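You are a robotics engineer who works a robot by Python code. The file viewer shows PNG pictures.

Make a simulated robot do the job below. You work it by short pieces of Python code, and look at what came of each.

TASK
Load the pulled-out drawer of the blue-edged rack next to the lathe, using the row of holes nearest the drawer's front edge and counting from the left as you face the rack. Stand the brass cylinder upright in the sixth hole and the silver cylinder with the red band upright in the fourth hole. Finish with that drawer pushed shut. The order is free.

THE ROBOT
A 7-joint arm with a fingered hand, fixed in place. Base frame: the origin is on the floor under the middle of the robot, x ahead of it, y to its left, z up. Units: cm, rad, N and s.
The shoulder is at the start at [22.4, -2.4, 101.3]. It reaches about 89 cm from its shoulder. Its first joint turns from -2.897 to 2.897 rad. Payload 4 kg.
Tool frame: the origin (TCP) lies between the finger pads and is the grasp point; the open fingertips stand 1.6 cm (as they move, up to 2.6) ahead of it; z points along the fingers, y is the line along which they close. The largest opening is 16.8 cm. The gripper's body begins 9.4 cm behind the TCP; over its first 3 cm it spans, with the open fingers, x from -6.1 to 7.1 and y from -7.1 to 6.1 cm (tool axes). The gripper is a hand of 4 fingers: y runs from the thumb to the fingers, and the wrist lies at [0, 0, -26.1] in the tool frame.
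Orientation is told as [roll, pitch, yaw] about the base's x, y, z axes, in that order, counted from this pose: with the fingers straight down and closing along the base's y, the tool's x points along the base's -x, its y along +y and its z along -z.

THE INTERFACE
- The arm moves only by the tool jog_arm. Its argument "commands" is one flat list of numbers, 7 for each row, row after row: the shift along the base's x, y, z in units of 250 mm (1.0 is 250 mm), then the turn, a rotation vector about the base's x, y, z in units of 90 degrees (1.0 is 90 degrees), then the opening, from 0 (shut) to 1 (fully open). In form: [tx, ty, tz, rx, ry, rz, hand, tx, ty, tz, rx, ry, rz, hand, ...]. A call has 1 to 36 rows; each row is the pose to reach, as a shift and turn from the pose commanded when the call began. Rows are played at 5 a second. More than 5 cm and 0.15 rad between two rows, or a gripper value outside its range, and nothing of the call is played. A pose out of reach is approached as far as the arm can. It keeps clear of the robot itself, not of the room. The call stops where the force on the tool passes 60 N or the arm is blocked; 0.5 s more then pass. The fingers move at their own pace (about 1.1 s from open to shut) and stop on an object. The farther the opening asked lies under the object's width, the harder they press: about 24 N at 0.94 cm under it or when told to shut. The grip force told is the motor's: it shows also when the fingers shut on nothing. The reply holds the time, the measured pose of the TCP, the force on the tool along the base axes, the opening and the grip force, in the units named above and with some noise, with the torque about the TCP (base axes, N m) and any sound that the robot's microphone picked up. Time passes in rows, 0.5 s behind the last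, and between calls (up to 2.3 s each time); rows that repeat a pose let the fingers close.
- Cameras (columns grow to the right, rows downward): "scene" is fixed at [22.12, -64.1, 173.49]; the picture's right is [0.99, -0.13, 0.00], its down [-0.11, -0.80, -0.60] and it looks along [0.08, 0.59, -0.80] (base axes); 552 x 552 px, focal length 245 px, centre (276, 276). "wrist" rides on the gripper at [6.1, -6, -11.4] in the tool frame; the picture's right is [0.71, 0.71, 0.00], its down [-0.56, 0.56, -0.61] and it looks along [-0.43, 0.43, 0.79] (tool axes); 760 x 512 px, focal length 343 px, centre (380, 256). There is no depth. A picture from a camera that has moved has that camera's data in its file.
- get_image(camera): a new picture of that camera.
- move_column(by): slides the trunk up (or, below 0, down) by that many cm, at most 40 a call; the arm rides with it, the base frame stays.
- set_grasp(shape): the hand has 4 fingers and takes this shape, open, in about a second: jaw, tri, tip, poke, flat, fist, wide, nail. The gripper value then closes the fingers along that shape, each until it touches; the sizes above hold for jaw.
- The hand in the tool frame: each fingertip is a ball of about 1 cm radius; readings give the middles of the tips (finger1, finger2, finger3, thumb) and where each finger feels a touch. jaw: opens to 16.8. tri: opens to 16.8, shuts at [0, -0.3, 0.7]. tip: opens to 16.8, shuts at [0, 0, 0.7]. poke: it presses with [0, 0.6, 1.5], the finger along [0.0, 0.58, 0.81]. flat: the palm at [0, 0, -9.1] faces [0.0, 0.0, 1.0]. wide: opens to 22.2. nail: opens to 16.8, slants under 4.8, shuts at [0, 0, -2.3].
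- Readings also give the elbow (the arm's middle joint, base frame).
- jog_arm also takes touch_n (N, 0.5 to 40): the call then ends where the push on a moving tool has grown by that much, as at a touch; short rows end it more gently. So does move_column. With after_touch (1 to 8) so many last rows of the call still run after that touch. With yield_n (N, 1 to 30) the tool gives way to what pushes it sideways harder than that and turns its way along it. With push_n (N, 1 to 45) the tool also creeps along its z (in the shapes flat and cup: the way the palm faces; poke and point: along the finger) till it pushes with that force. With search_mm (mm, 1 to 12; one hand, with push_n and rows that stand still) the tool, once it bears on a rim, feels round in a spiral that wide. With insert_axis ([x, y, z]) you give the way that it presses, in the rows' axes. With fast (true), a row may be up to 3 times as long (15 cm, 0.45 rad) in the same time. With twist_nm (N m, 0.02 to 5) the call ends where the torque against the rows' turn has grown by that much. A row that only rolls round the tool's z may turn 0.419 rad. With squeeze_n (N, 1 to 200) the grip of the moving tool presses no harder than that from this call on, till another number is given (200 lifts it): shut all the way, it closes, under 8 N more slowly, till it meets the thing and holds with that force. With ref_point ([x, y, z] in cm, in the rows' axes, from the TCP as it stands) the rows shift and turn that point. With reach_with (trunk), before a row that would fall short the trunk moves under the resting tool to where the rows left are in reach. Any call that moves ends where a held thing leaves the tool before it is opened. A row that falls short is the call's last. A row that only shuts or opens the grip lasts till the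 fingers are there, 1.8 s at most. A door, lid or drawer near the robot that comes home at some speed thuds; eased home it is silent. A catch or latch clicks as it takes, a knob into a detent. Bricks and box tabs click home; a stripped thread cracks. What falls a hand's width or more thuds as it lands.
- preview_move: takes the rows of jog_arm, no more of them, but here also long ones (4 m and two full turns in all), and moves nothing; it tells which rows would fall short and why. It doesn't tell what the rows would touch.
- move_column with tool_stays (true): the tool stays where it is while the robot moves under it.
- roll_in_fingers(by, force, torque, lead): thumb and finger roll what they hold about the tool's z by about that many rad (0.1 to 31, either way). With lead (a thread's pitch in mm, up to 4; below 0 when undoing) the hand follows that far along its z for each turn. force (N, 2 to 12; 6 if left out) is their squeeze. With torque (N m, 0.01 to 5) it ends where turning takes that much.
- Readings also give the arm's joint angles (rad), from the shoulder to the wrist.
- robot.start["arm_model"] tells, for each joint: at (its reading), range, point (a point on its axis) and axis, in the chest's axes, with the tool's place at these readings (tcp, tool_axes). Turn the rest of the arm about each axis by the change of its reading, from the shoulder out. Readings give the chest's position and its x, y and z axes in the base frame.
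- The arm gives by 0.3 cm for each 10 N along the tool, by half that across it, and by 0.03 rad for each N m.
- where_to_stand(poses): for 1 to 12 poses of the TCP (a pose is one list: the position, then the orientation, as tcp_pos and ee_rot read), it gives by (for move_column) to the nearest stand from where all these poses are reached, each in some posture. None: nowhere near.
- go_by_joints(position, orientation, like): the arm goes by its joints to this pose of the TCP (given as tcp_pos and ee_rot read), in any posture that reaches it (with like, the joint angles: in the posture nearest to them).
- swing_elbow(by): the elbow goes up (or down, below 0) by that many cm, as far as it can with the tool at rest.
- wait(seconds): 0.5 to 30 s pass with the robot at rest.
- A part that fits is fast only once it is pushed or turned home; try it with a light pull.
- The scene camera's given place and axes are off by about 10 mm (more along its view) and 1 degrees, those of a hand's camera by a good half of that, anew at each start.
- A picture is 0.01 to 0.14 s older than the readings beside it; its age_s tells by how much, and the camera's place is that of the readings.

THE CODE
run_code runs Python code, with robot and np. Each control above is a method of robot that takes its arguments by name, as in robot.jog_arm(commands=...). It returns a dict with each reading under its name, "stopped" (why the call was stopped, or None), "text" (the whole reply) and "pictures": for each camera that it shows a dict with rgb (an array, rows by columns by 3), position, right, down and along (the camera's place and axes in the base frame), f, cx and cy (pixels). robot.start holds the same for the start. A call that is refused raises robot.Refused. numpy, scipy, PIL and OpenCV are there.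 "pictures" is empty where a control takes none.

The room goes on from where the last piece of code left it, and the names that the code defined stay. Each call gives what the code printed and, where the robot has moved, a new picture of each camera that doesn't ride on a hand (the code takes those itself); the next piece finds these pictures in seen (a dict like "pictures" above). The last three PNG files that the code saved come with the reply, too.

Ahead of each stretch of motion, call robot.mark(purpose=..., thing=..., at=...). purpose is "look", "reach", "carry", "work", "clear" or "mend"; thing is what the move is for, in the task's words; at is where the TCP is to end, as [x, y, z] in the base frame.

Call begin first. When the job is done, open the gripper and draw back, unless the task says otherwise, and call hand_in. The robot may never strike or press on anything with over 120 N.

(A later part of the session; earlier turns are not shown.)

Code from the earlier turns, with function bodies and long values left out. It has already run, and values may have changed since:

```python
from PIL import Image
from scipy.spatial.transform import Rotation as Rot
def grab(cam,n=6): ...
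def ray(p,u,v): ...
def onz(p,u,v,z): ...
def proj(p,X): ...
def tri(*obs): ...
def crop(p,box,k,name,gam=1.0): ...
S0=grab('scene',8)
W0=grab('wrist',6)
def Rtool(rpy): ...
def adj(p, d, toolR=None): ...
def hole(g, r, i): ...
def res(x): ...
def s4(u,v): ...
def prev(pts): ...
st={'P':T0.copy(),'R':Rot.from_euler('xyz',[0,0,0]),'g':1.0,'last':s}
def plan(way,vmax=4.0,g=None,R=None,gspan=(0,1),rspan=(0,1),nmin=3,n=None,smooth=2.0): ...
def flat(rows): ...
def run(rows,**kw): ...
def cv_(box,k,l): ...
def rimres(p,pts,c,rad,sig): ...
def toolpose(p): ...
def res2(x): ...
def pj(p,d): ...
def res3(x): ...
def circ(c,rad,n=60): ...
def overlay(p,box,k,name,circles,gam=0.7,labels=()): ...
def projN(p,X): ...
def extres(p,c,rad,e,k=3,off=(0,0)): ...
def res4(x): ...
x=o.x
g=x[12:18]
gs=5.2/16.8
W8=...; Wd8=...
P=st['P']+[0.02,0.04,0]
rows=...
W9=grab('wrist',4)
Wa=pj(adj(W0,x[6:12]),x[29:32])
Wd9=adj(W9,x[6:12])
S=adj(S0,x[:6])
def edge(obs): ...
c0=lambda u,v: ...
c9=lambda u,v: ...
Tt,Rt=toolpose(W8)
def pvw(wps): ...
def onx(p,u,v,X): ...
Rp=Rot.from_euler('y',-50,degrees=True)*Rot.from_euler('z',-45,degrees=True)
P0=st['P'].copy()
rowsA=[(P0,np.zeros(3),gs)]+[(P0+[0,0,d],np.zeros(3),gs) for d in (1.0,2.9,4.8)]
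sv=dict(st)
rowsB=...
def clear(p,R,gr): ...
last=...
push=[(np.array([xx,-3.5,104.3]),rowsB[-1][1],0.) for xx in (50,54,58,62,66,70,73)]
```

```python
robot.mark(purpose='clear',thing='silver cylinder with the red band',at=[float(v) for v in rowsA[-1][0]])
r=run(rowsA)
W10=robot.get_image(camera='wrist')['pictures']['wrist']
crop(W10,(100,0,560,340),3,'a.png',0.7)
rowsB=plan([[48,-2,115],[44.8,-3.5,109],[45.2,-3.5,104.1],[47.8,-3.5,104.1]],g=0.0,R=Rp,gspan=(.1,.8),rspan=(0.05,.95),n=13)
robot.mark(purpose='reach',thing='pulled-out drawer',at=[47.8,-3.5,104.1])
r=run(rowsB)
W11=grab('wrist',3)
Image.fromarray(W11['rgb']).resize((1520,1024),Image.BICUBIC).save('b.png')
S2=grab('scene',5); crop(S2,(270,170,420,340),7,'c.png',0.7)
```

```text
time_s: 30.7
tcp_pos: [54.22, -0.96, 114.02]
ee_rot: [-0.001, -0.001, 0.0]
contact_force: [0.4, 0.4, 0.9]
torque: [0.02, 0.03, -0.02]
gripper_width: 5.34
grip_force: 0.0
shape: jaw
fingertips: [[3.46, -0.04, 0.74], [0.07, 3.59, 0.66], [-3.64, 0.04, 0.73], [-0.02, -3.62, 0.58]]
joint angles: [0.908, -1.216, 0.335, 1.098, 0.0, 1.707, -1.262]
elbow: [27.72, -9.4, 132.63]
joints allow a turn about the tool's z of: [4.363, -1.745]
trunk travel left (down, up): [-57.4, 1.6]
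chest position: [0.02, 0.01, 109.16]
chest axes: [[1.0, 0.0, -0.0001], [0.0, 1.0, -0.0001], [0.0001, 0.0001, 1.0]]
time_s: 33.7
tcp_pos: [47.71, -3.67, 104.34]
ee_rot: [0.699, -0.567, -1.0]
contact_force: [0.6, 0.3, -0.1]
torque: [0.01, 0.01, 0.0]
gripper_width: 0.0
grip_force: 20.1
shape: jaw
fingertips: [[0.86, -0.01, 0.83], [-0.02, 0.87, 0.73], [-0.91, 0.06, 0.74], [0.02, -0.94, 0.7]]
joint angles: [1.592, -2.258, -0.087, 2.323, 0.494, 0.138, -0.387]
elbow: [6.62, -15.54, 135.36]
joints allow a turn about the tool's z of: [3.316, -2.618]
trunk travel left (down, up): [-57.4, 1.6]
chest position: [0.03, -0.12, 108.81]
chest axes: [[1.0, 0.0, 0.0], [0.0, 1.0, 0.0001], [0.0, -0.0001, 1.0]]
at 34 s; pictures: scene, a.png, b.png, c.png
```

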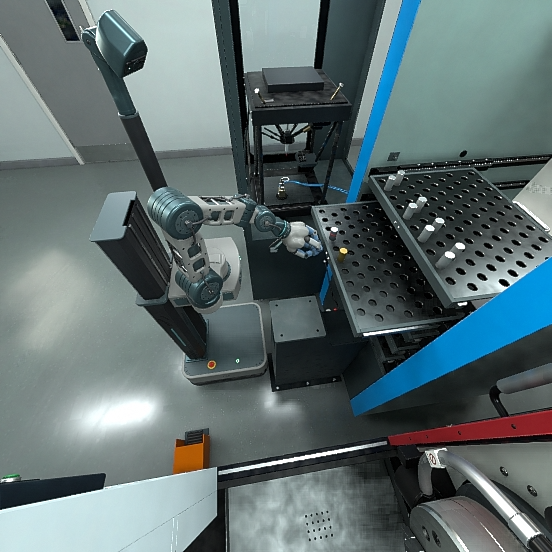

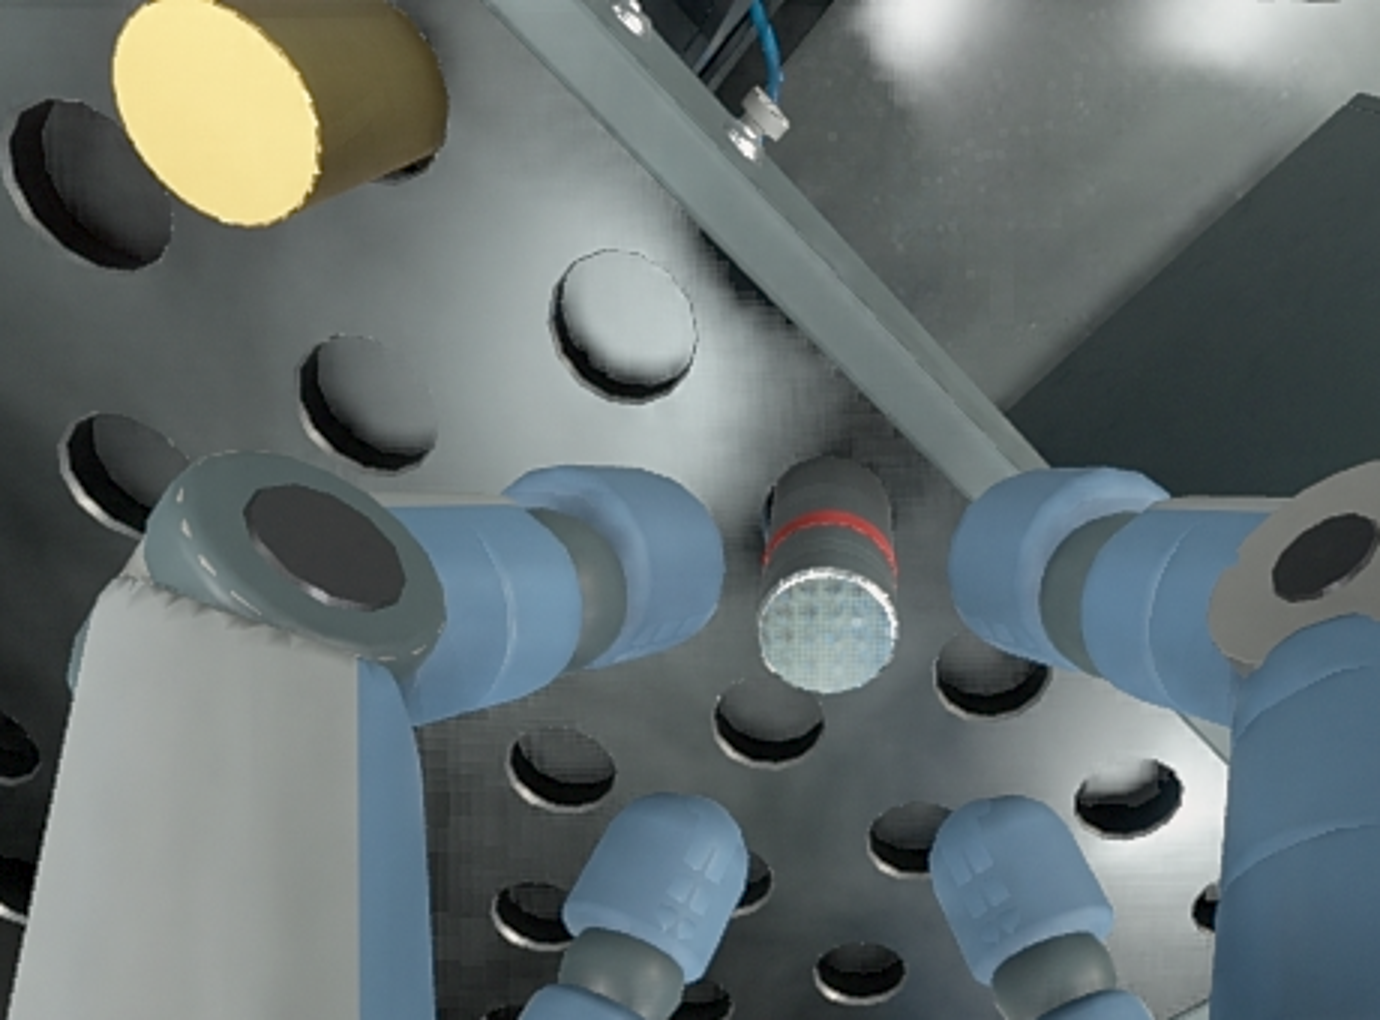

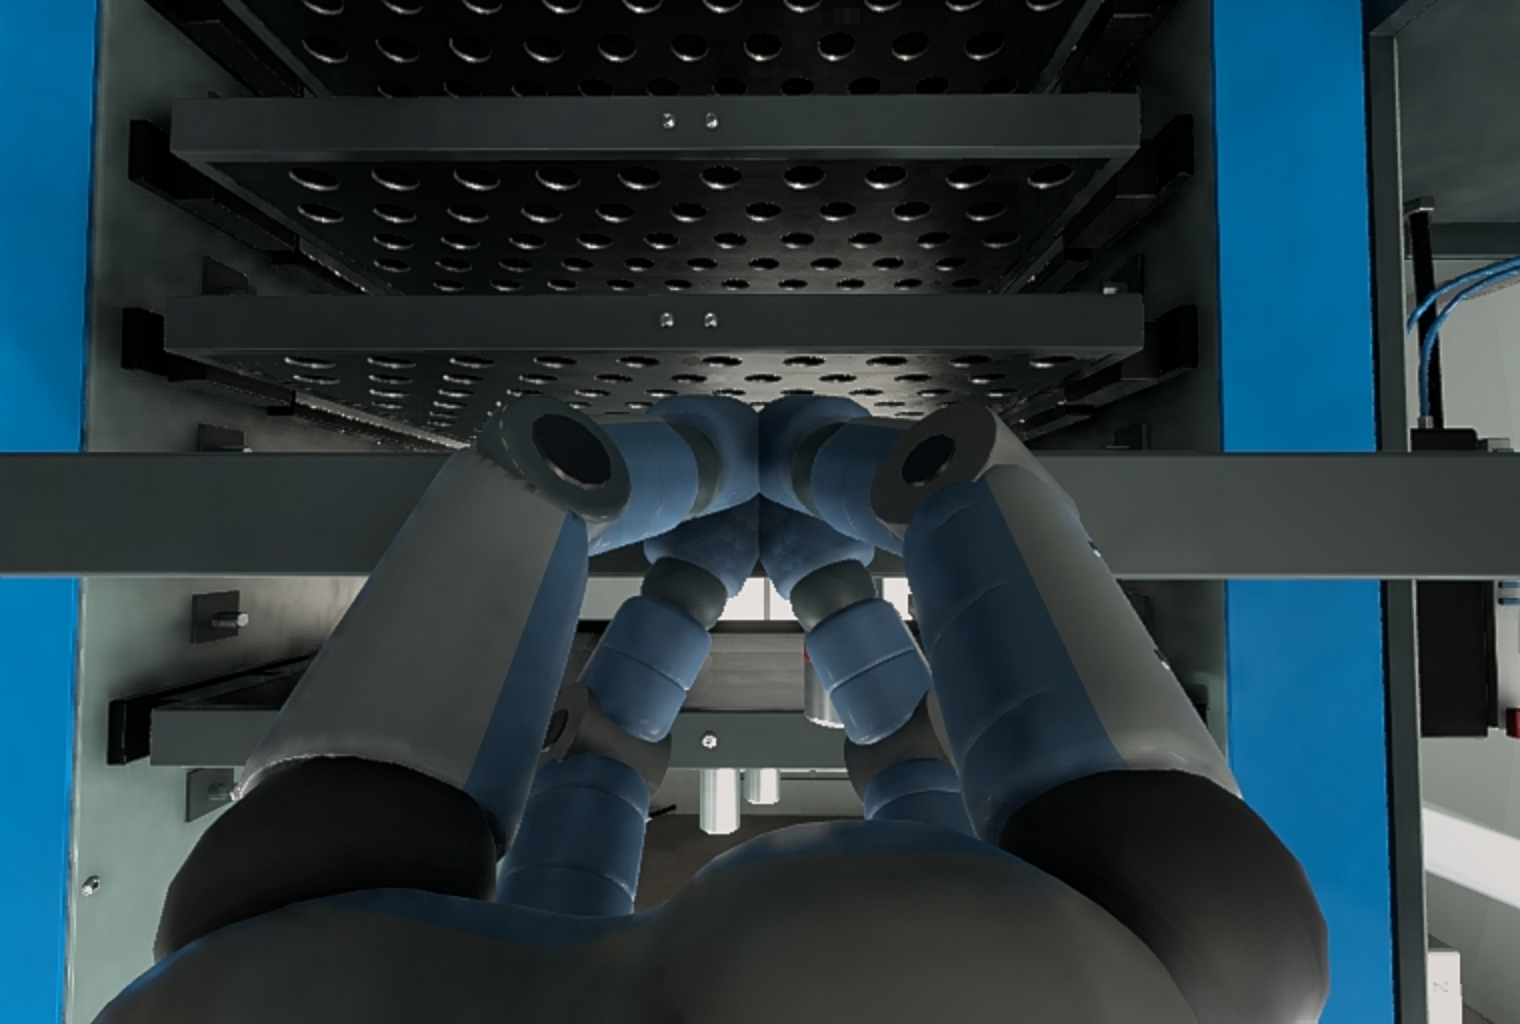

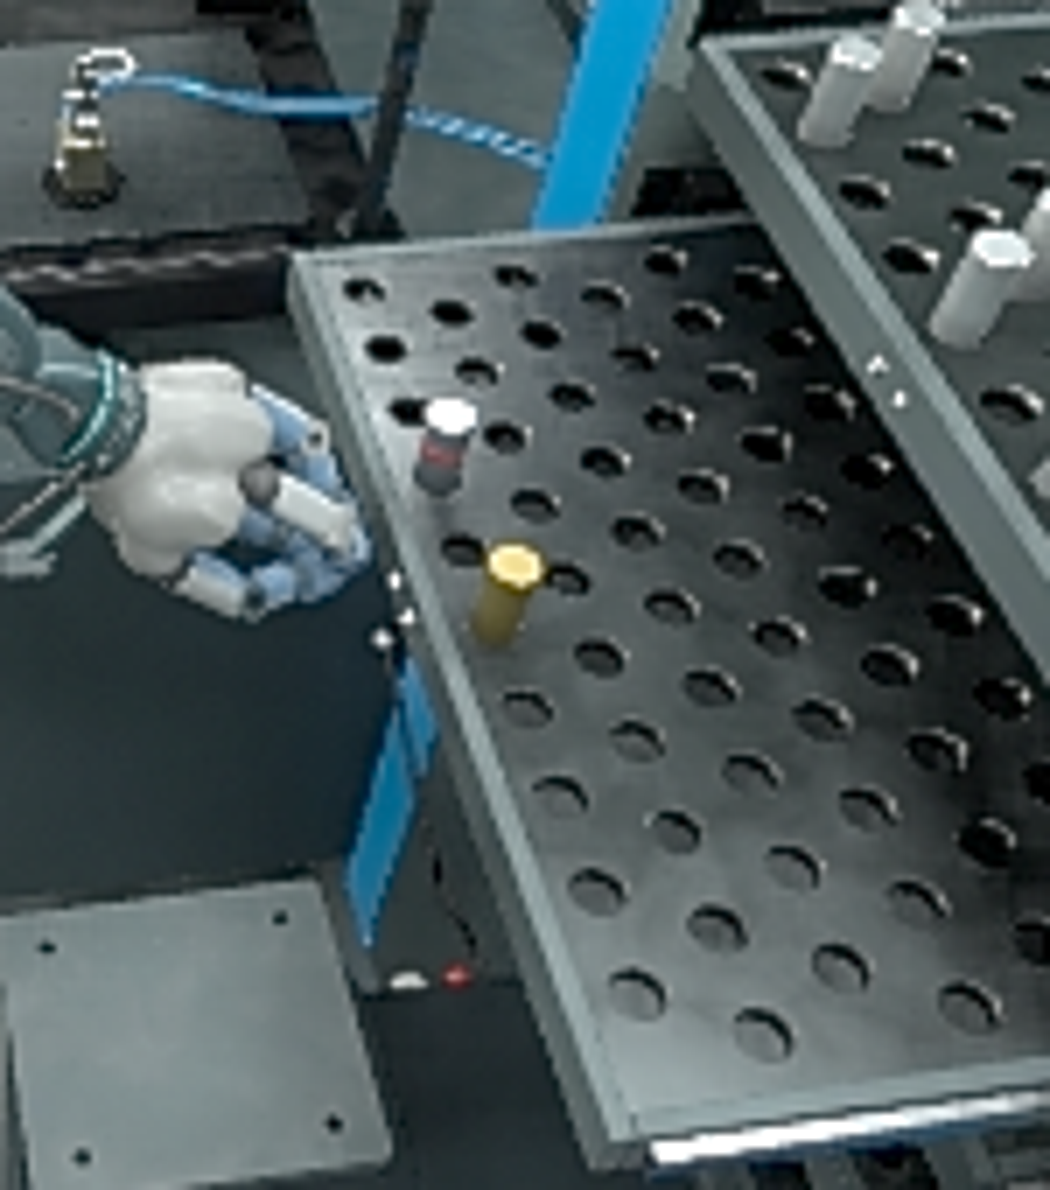

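```python
Wd11=adj(W11,x[6:12])
print('face z',onx(Wd11,100,226,51.1).round(1),onx(Wd11,100,288,51.1).round(1))
for X in (72.5,73,73.5,74): print(X,onx(Wd11,81.5,174,X).round(1),onx(Wd11,571,173,X).round(1),onx(Wd11,333,160,X).round(1),onx(Wd11,355,160,X).round(1),onx(Wd11,354,370,X).round(1))
print('upper screw',tri((Wd11,354,370),(S,270+878/7-.5,170+365/7-.5)),tri((Wd11,354,370),(S,270+898/7-.5,170+398/7-.5)))
steps=[.5,.5,.5,.6,.8,1.1,1.4,1.7,1.8,1.8,1.8,1.8,1.7,1.5,1.3,1.0,.7,.5,.3]
xs=47.8+np.cumsum(steps); print(xs[-1])
robot.mark(purpose='work',thing='pulled-out drawer',at=[float(xs[-1]),-3.5,104.1])
rows=[(np.array([xx,-3.5,104.1]),np.zeros(3),0.) for xx in xs]
pv=robot.preview_move(commands=flat(rows))['text'];print(pv)
if pv.startswith('every row'):
    r=run(rows)
    W12=grab('wrist',3)
    Image.fromarray(W12['rgb']).resize((1520,1024),Image.BICUBIC).save('b.png')
    S3=grab('scene',5); crop(S3,(320,170,470,340),7,'c.png',0.7)
```

```text
face z [ 51.1 -18.7 102.8] [ 51.1 -18.5 106.1]
72.5 [ 72.5 -38.7  94. ] [72.5 18.4 93.8] [72.5 -9.3 92.3] [72.5 -6.7 92.3] [ 72.5  -6.7 116.6]
73 [ 73.  -39.2  93.9] [73.  18.7 93.7] [73.  -9.4 92.2] [73.  -6.8 92.2] [ 73.   -6.7 116.7]
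73.5 [ 73.5 -39.6  93.7] [73.5 19.  93.6] [73.5 -9.4 92. ] [73.5 -6.8 92. ] [ 73.5  -6.8 116.9]
74 [ 74.  -40.1  93.6] [74.  19.3 93.4] [74.  -9.5 91.8] [74.  -6.8 91.8] [ 74.   -6.8 117. ]
upper screw (array([ 72.82319843,  -6.75854327, 116.64773178]), [array([-0.2, -0.2]), array([-0. , -0.1])]) (array([ 73.51384181,  -7.48205518, 116.25203731]), [array([-5.9, -5.4]), array([-0.5, -2.7])])
69.1
every row is in reach
fingertips at the last pose, as now bent (base frame): [[69.3, -2.9, 103.1], [70.0, -2.9, 104.1], [70.0, -4.2, 104.1], [69.2, -4.2, 103.2]]
time_s: 37.9
tcp_pos: [68.85, -3.69, 104.04]
ee_rot: [0.702, -0.573, -1.001]
contact_force: [-5.1, -0.2, 1.0]
torque: [0.01, 0.01, -0.03]
gripper_width: 0.0
grip_force: 19.9
shape: jaw
fingertips: [[0.86, -0.01, 0.83], [-0.02, 0.87, 0.73], [-0.91, 0.06, 0.74], [0.02, -0.94, 0.7]]
joint angles: [1.218, -1.58, 0.367, 1.74, 0.278, 0.188, -0.599]
elbow: [23.71, -11.43, 132.09]
joints allow a turn about the tool's z of: [3.665, -2.269]
trunk travel left (down, up): [-57.4, 1.6]
chest position: [-0.02, 0.04, 108.94]
chest axes: [[1.0, -0.0001, 0.0006], [0.0001, 1.0, 0.0001], [-0.0006, -0.0001, 1.0]]
at 38 s; pictures: scene, b.png, c.png
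```

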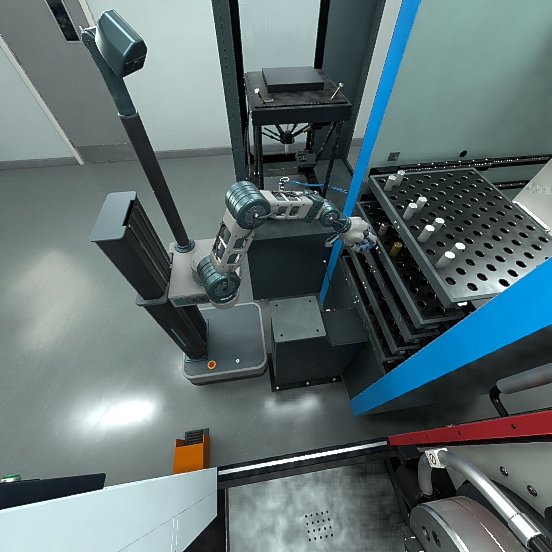

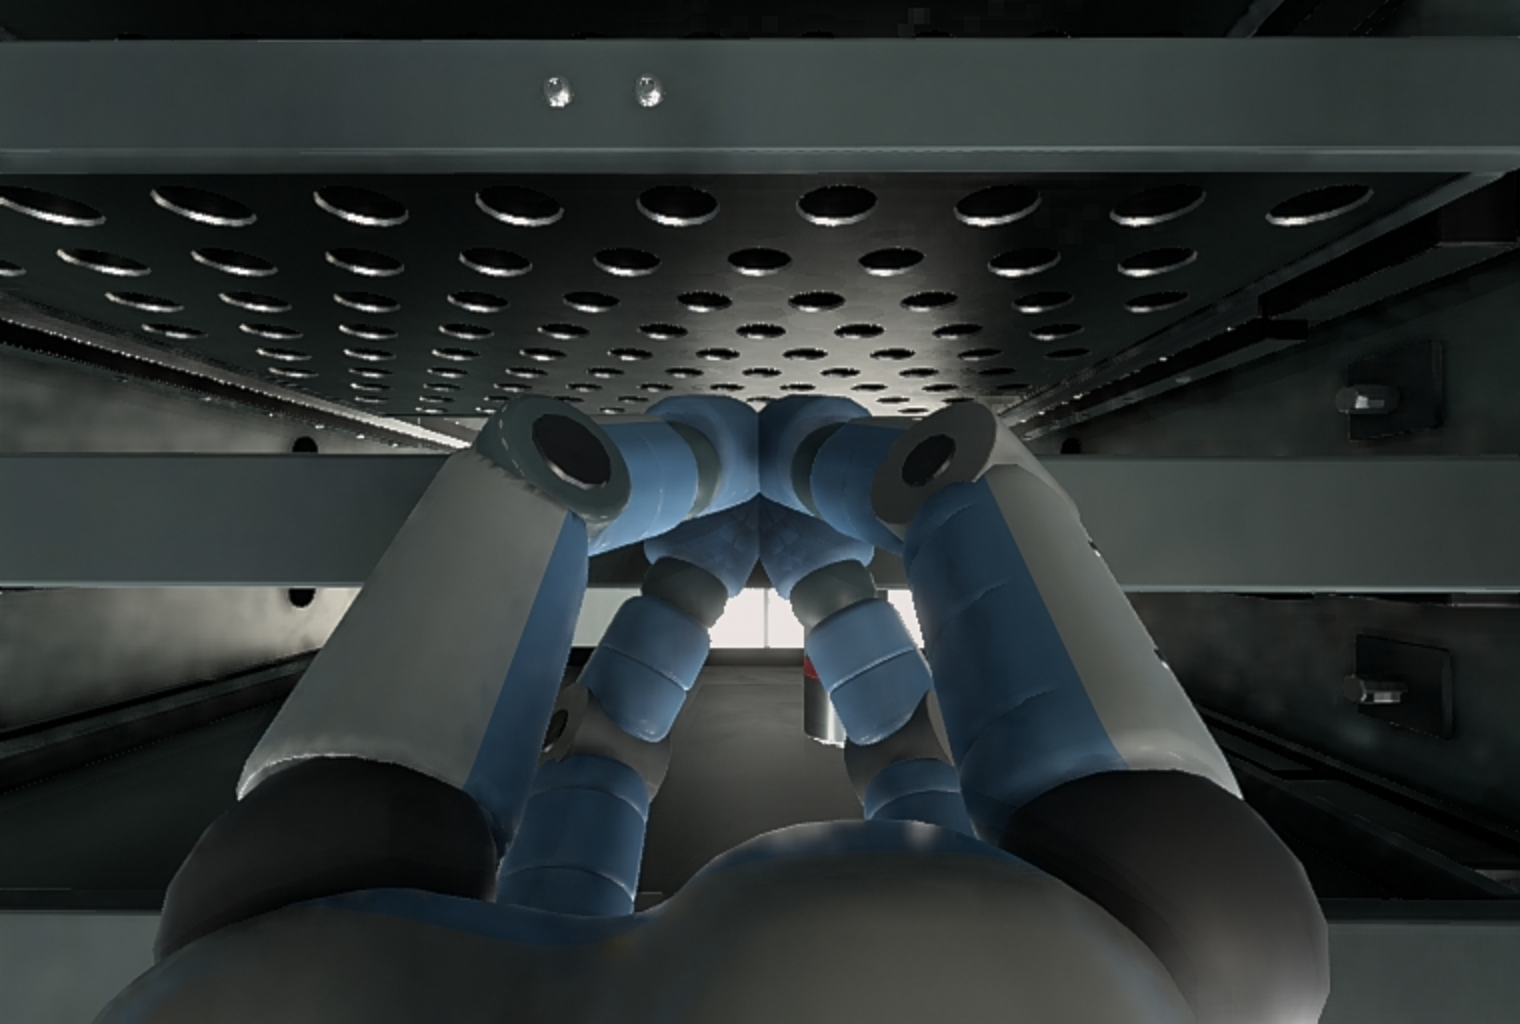

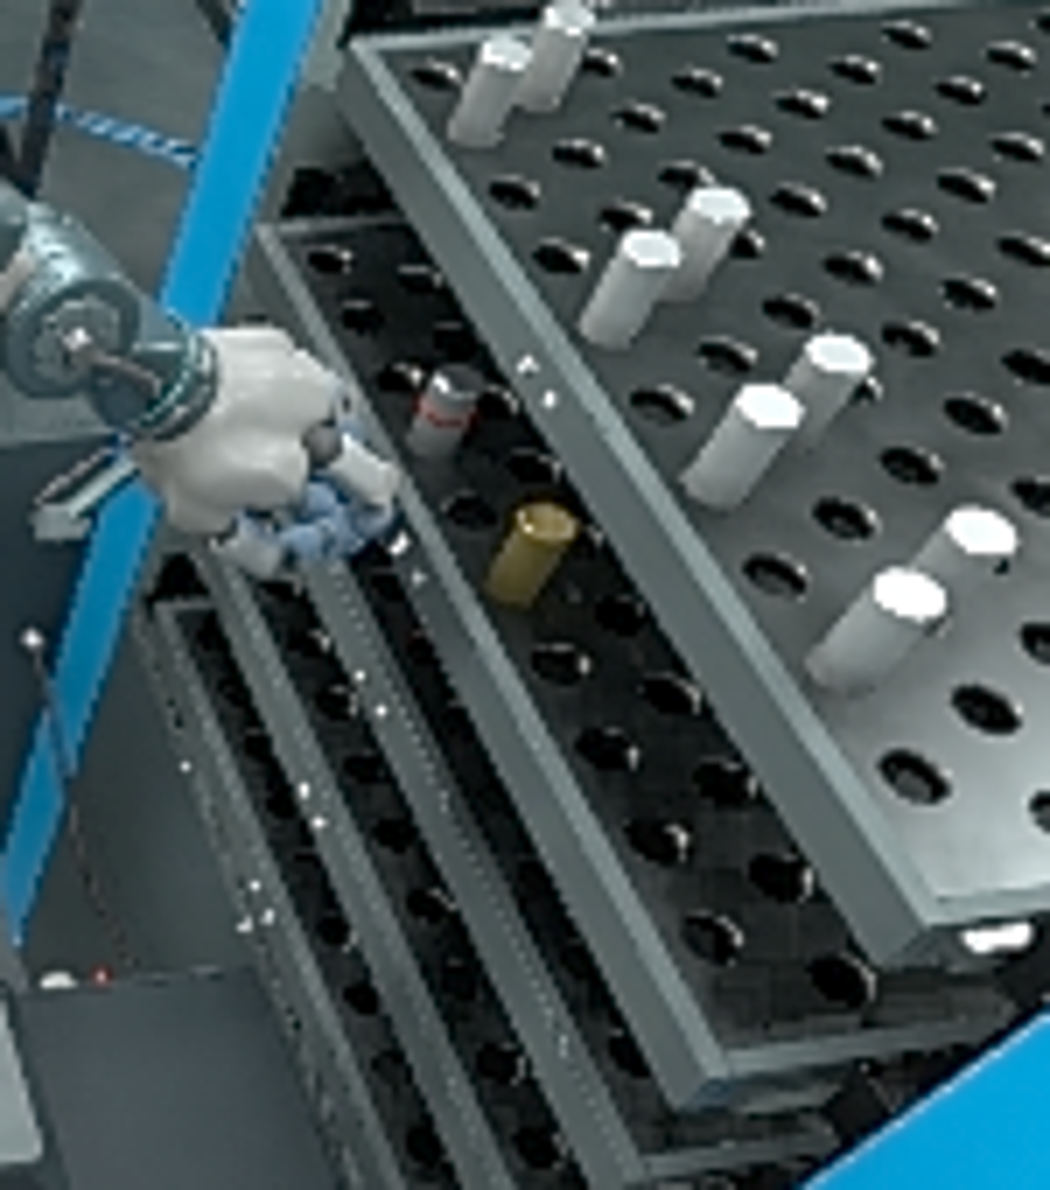

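```python
robot.mark(purpose='work',thing='pulled-out drawer',at=[71.2,-3.5,104.1])
xs=69.1+np.cumsum([.3,.4,.4,.3,.3,.25,.25,.25,.25,.25,.25,.25,.25])
rows=[(np.array([xx,-3.5,104.1]),np.zeros(3),0.) for xx in xs]
r=run(rows,touch_n=12)
W13=grab('wrist',3); Wd13=adj(W13,x[6:12])
Image.fromarray(W13['rgb']).resize((1520,1024),Image.BICUBIC).save('b.png')
S4=grab('scene',5)
S4d=adj(S4,x[:6])
overlay(S4d,(320,170,470,340),7,'c.png',[(np.array([72.9,yy,z]),0.15,(255,0,0)) for yy in (-39.2,18.6) for z in (118.2,105.9,93.6)])
print(toolpose(W13)[0])
```

```text
time_s: 40.3
tcp_pos: [71.02, -3.45, 104.09]
ee_rot: [0.696, -0.569, -0.996]
contact_force: [-2.5, 0.3, 0.0]
torque: [-0.01, -0.03, 0.01]
gripper_width: 0.0
grip_force: 19.7
shape: jaw
fingertips: [[0.86, -0.01, 0.83], [-0.02, 0.87, 0.73], [-0.91, 0.06, 0.74], [0.02, -0.94, 0.7]]
joint angles: [1.166, -1.508, 0.412, 1.665, 0.264, 0.216, -0.616]
elbow: [25.39, -10.6, 131.54]
joints allow a turn about the tool's z of: [3.665, -2.269]
trunk travel left (down, up): [-57.3, 1.7]
chest position: [0.02, 0.05, 108.93]
chest axes: [[1.0, 0.0, 0.0004], [0.0, 1.0, 0.0], [-0.0004, 0.0, 1.0]]
heard: click
stopped in row 10: the force on the tool changed by as much as was asked; the commanded pose now lies on the row's line, as far along as the tool got
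[ 71.17537053  -3.40004409 104.04142714]
at 40 s; pictures: scene, b.png, c.png
```

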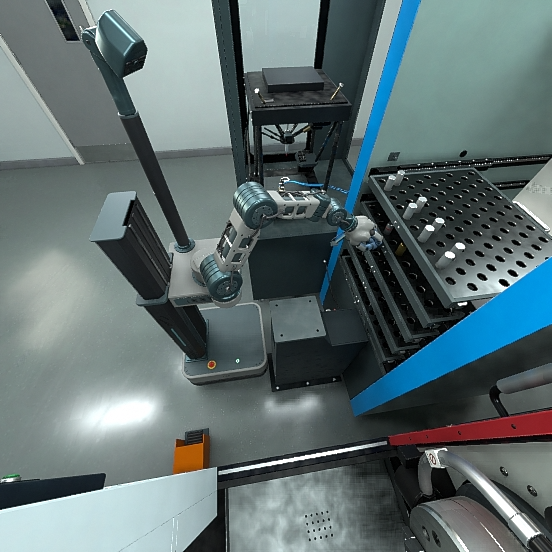

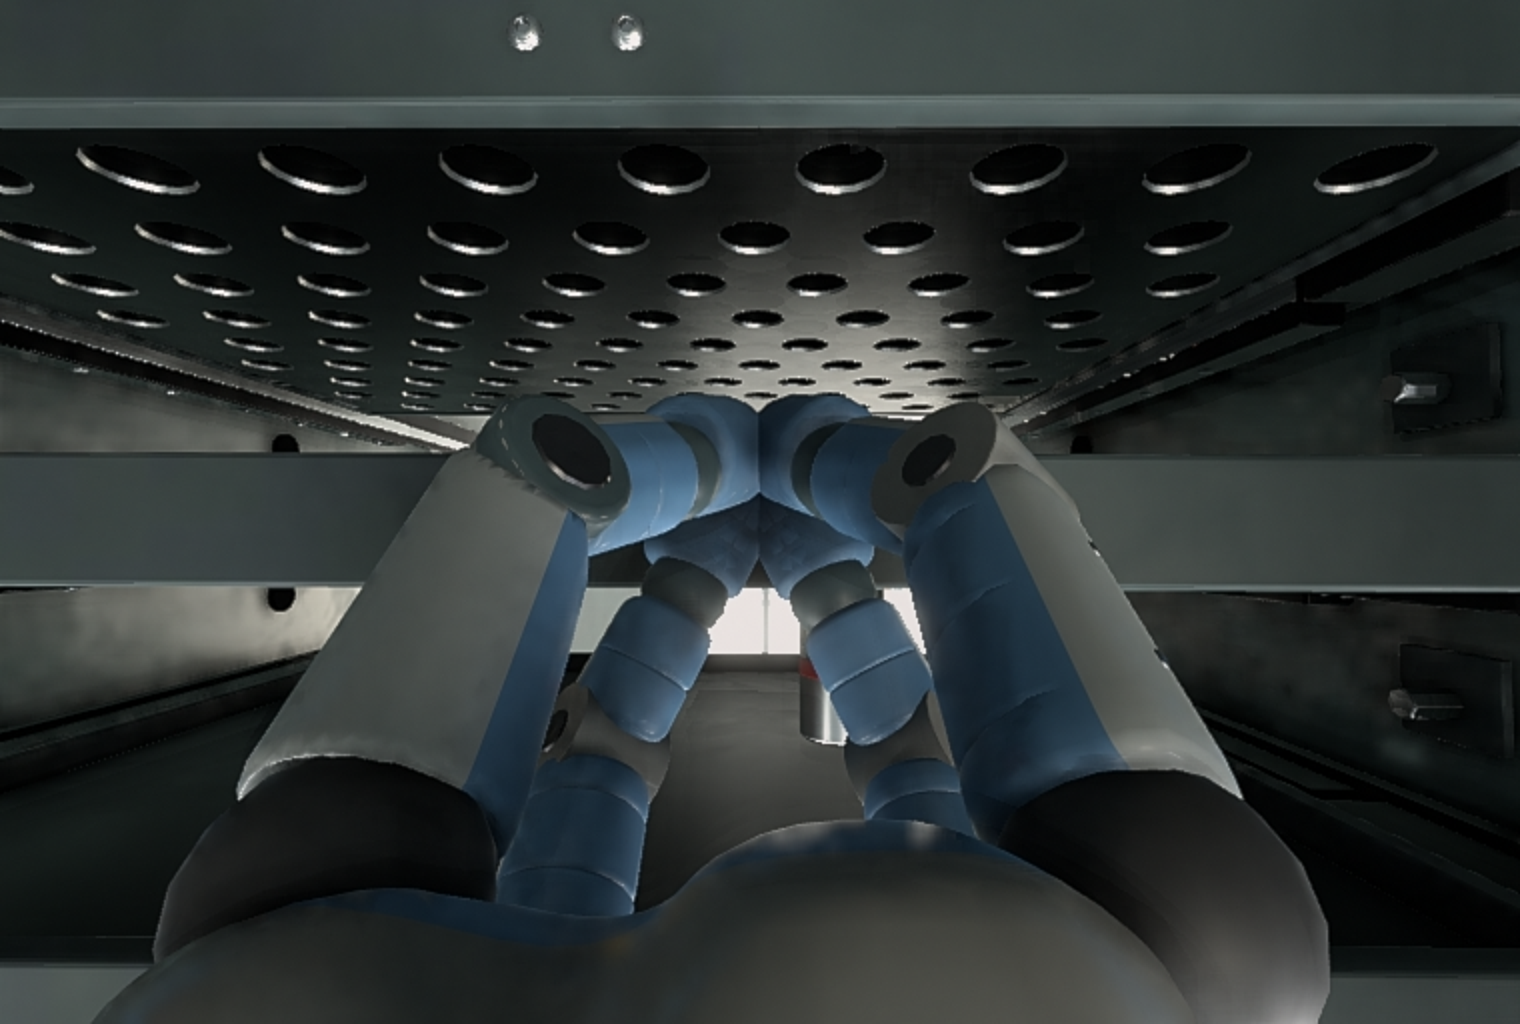

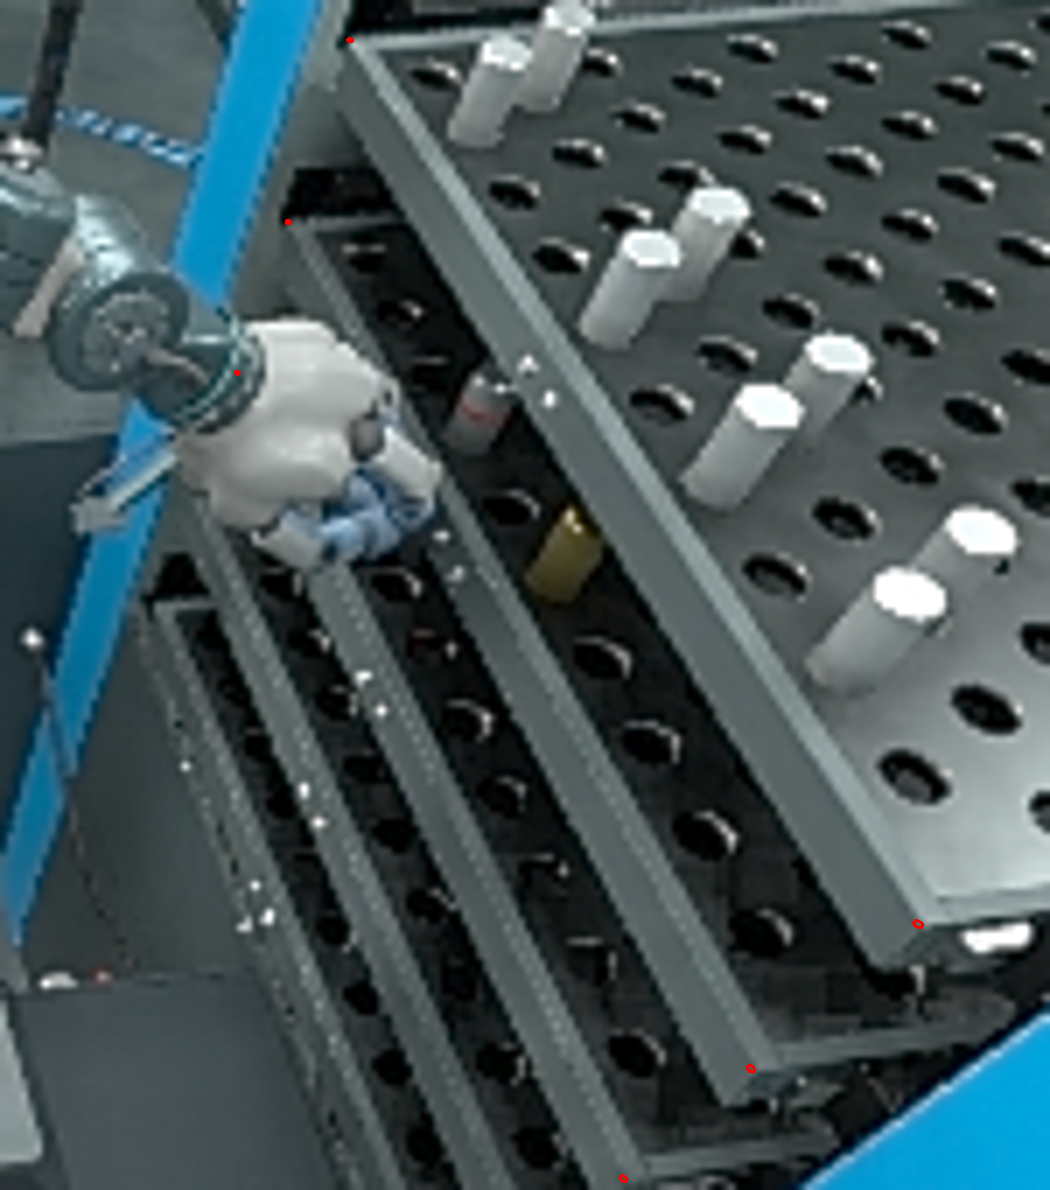

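```python
st['P']=np.array([71.1,-3.5,104.1]); st['R']=Rp
robot.mark(purpose='clear',thing='pulled-out drawer',at=[56,-3.5,107])
rows=plan([[64,-3.5,104.5],[56,-3.5,107]],vmax=2.8,g=1.0,gspan=(.2,1))
pv=robot.preview_move(commands=flat(rows))['text'];print(pv)
r=run(rows)
W14=grab('wrist',4)
a=((W14['rgb']/255.)**.7*255).astype(np.uint8)
Image.fromarray(a[::-1,::-1]).resize((1520,1024),Image.BICUBIC).save('b.png')
S5=grab('scene',6);S5d=adj(S5,x[:6])
overlay(S5d,(320,170,470,340),7,'c.png',[(np.array([72.9,yy,z]),0.15,(255,0,0)) for yy in (-39.2,18.6) for z in (118.2,105.9,93.6)],gam=.6,labels=[(hole(g,0,i)+[21.9-2.7,0,0],str(i)) for i in range(1,11)])
```

```text
every row is in reach
fingertips at the last pose, as now bent (base frame): [[56.2, -2.9, 106.0], [56.9, -2.9, 107.0], [56.9, -4.2, 107.0], [56.1, -4.2, 106.1]]
time_s: 42.4
tcp_pos: [55.95, -3.51, 106.92]
ee_rot: [0.697, -0.567, -0.999]
contact_force: [0.2, -0.2, 0.3]
torque: [0.01, 0.02, -0.02]
gripper_width: 15.06
grip_force: 0.0
shape: jaw
fingertips: [[8.09, -0.01, 0.82], [0.0, 7.98, 0.75], [-8.07, -0.03, 0.81], [-0.03, -8.12, 0.83]]
joint angles: [1.342, -1.892, -0.016, 2.133, 0.419, 0.213, -0.503]
elbow: [12.45, -14.36, 135.02]
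joints allow a turn about the tool's z of: [3.491, -2.443]
trunk travel left (down, up): [-57.3, 1.7]
chest position: [0.08, -0.01, 108.95]
chest axes: [[1.0, 0.0, 0.0], [0.0, 1.0, 0.0], [0.0, 0.0, 1.0]]
at 43 s; pictures: scene, b.png, c.png
```

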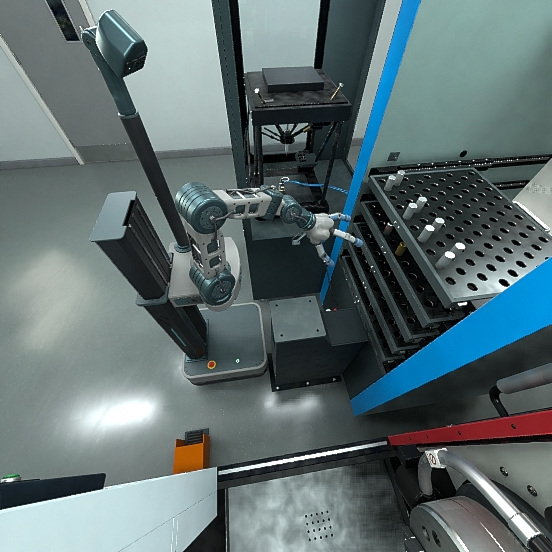

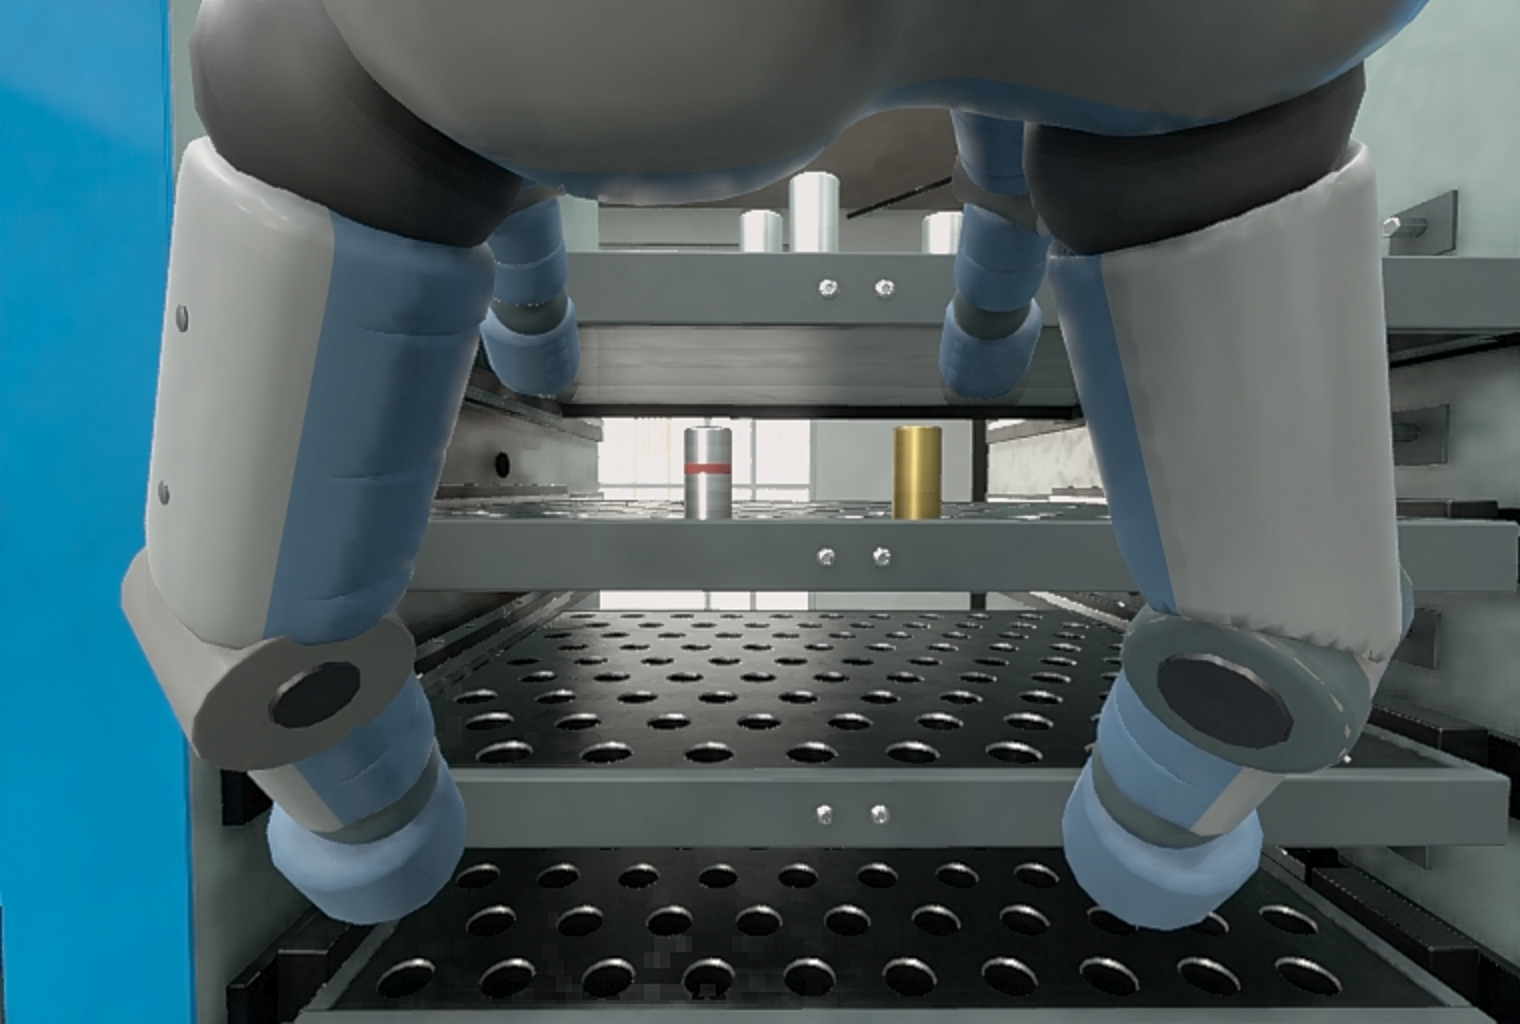

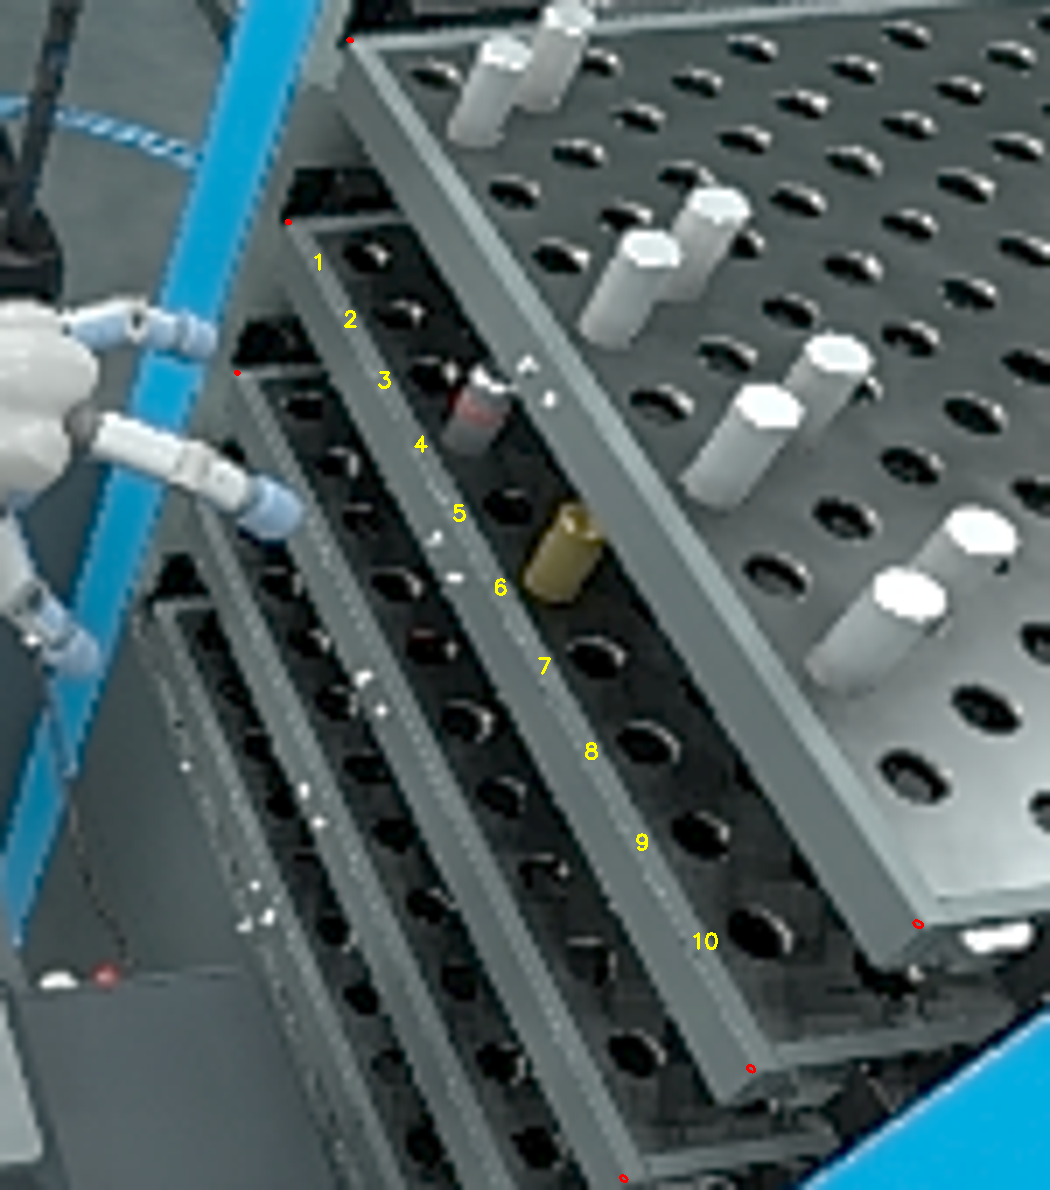

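Request:
hand_in()

```text
Handed in.
```

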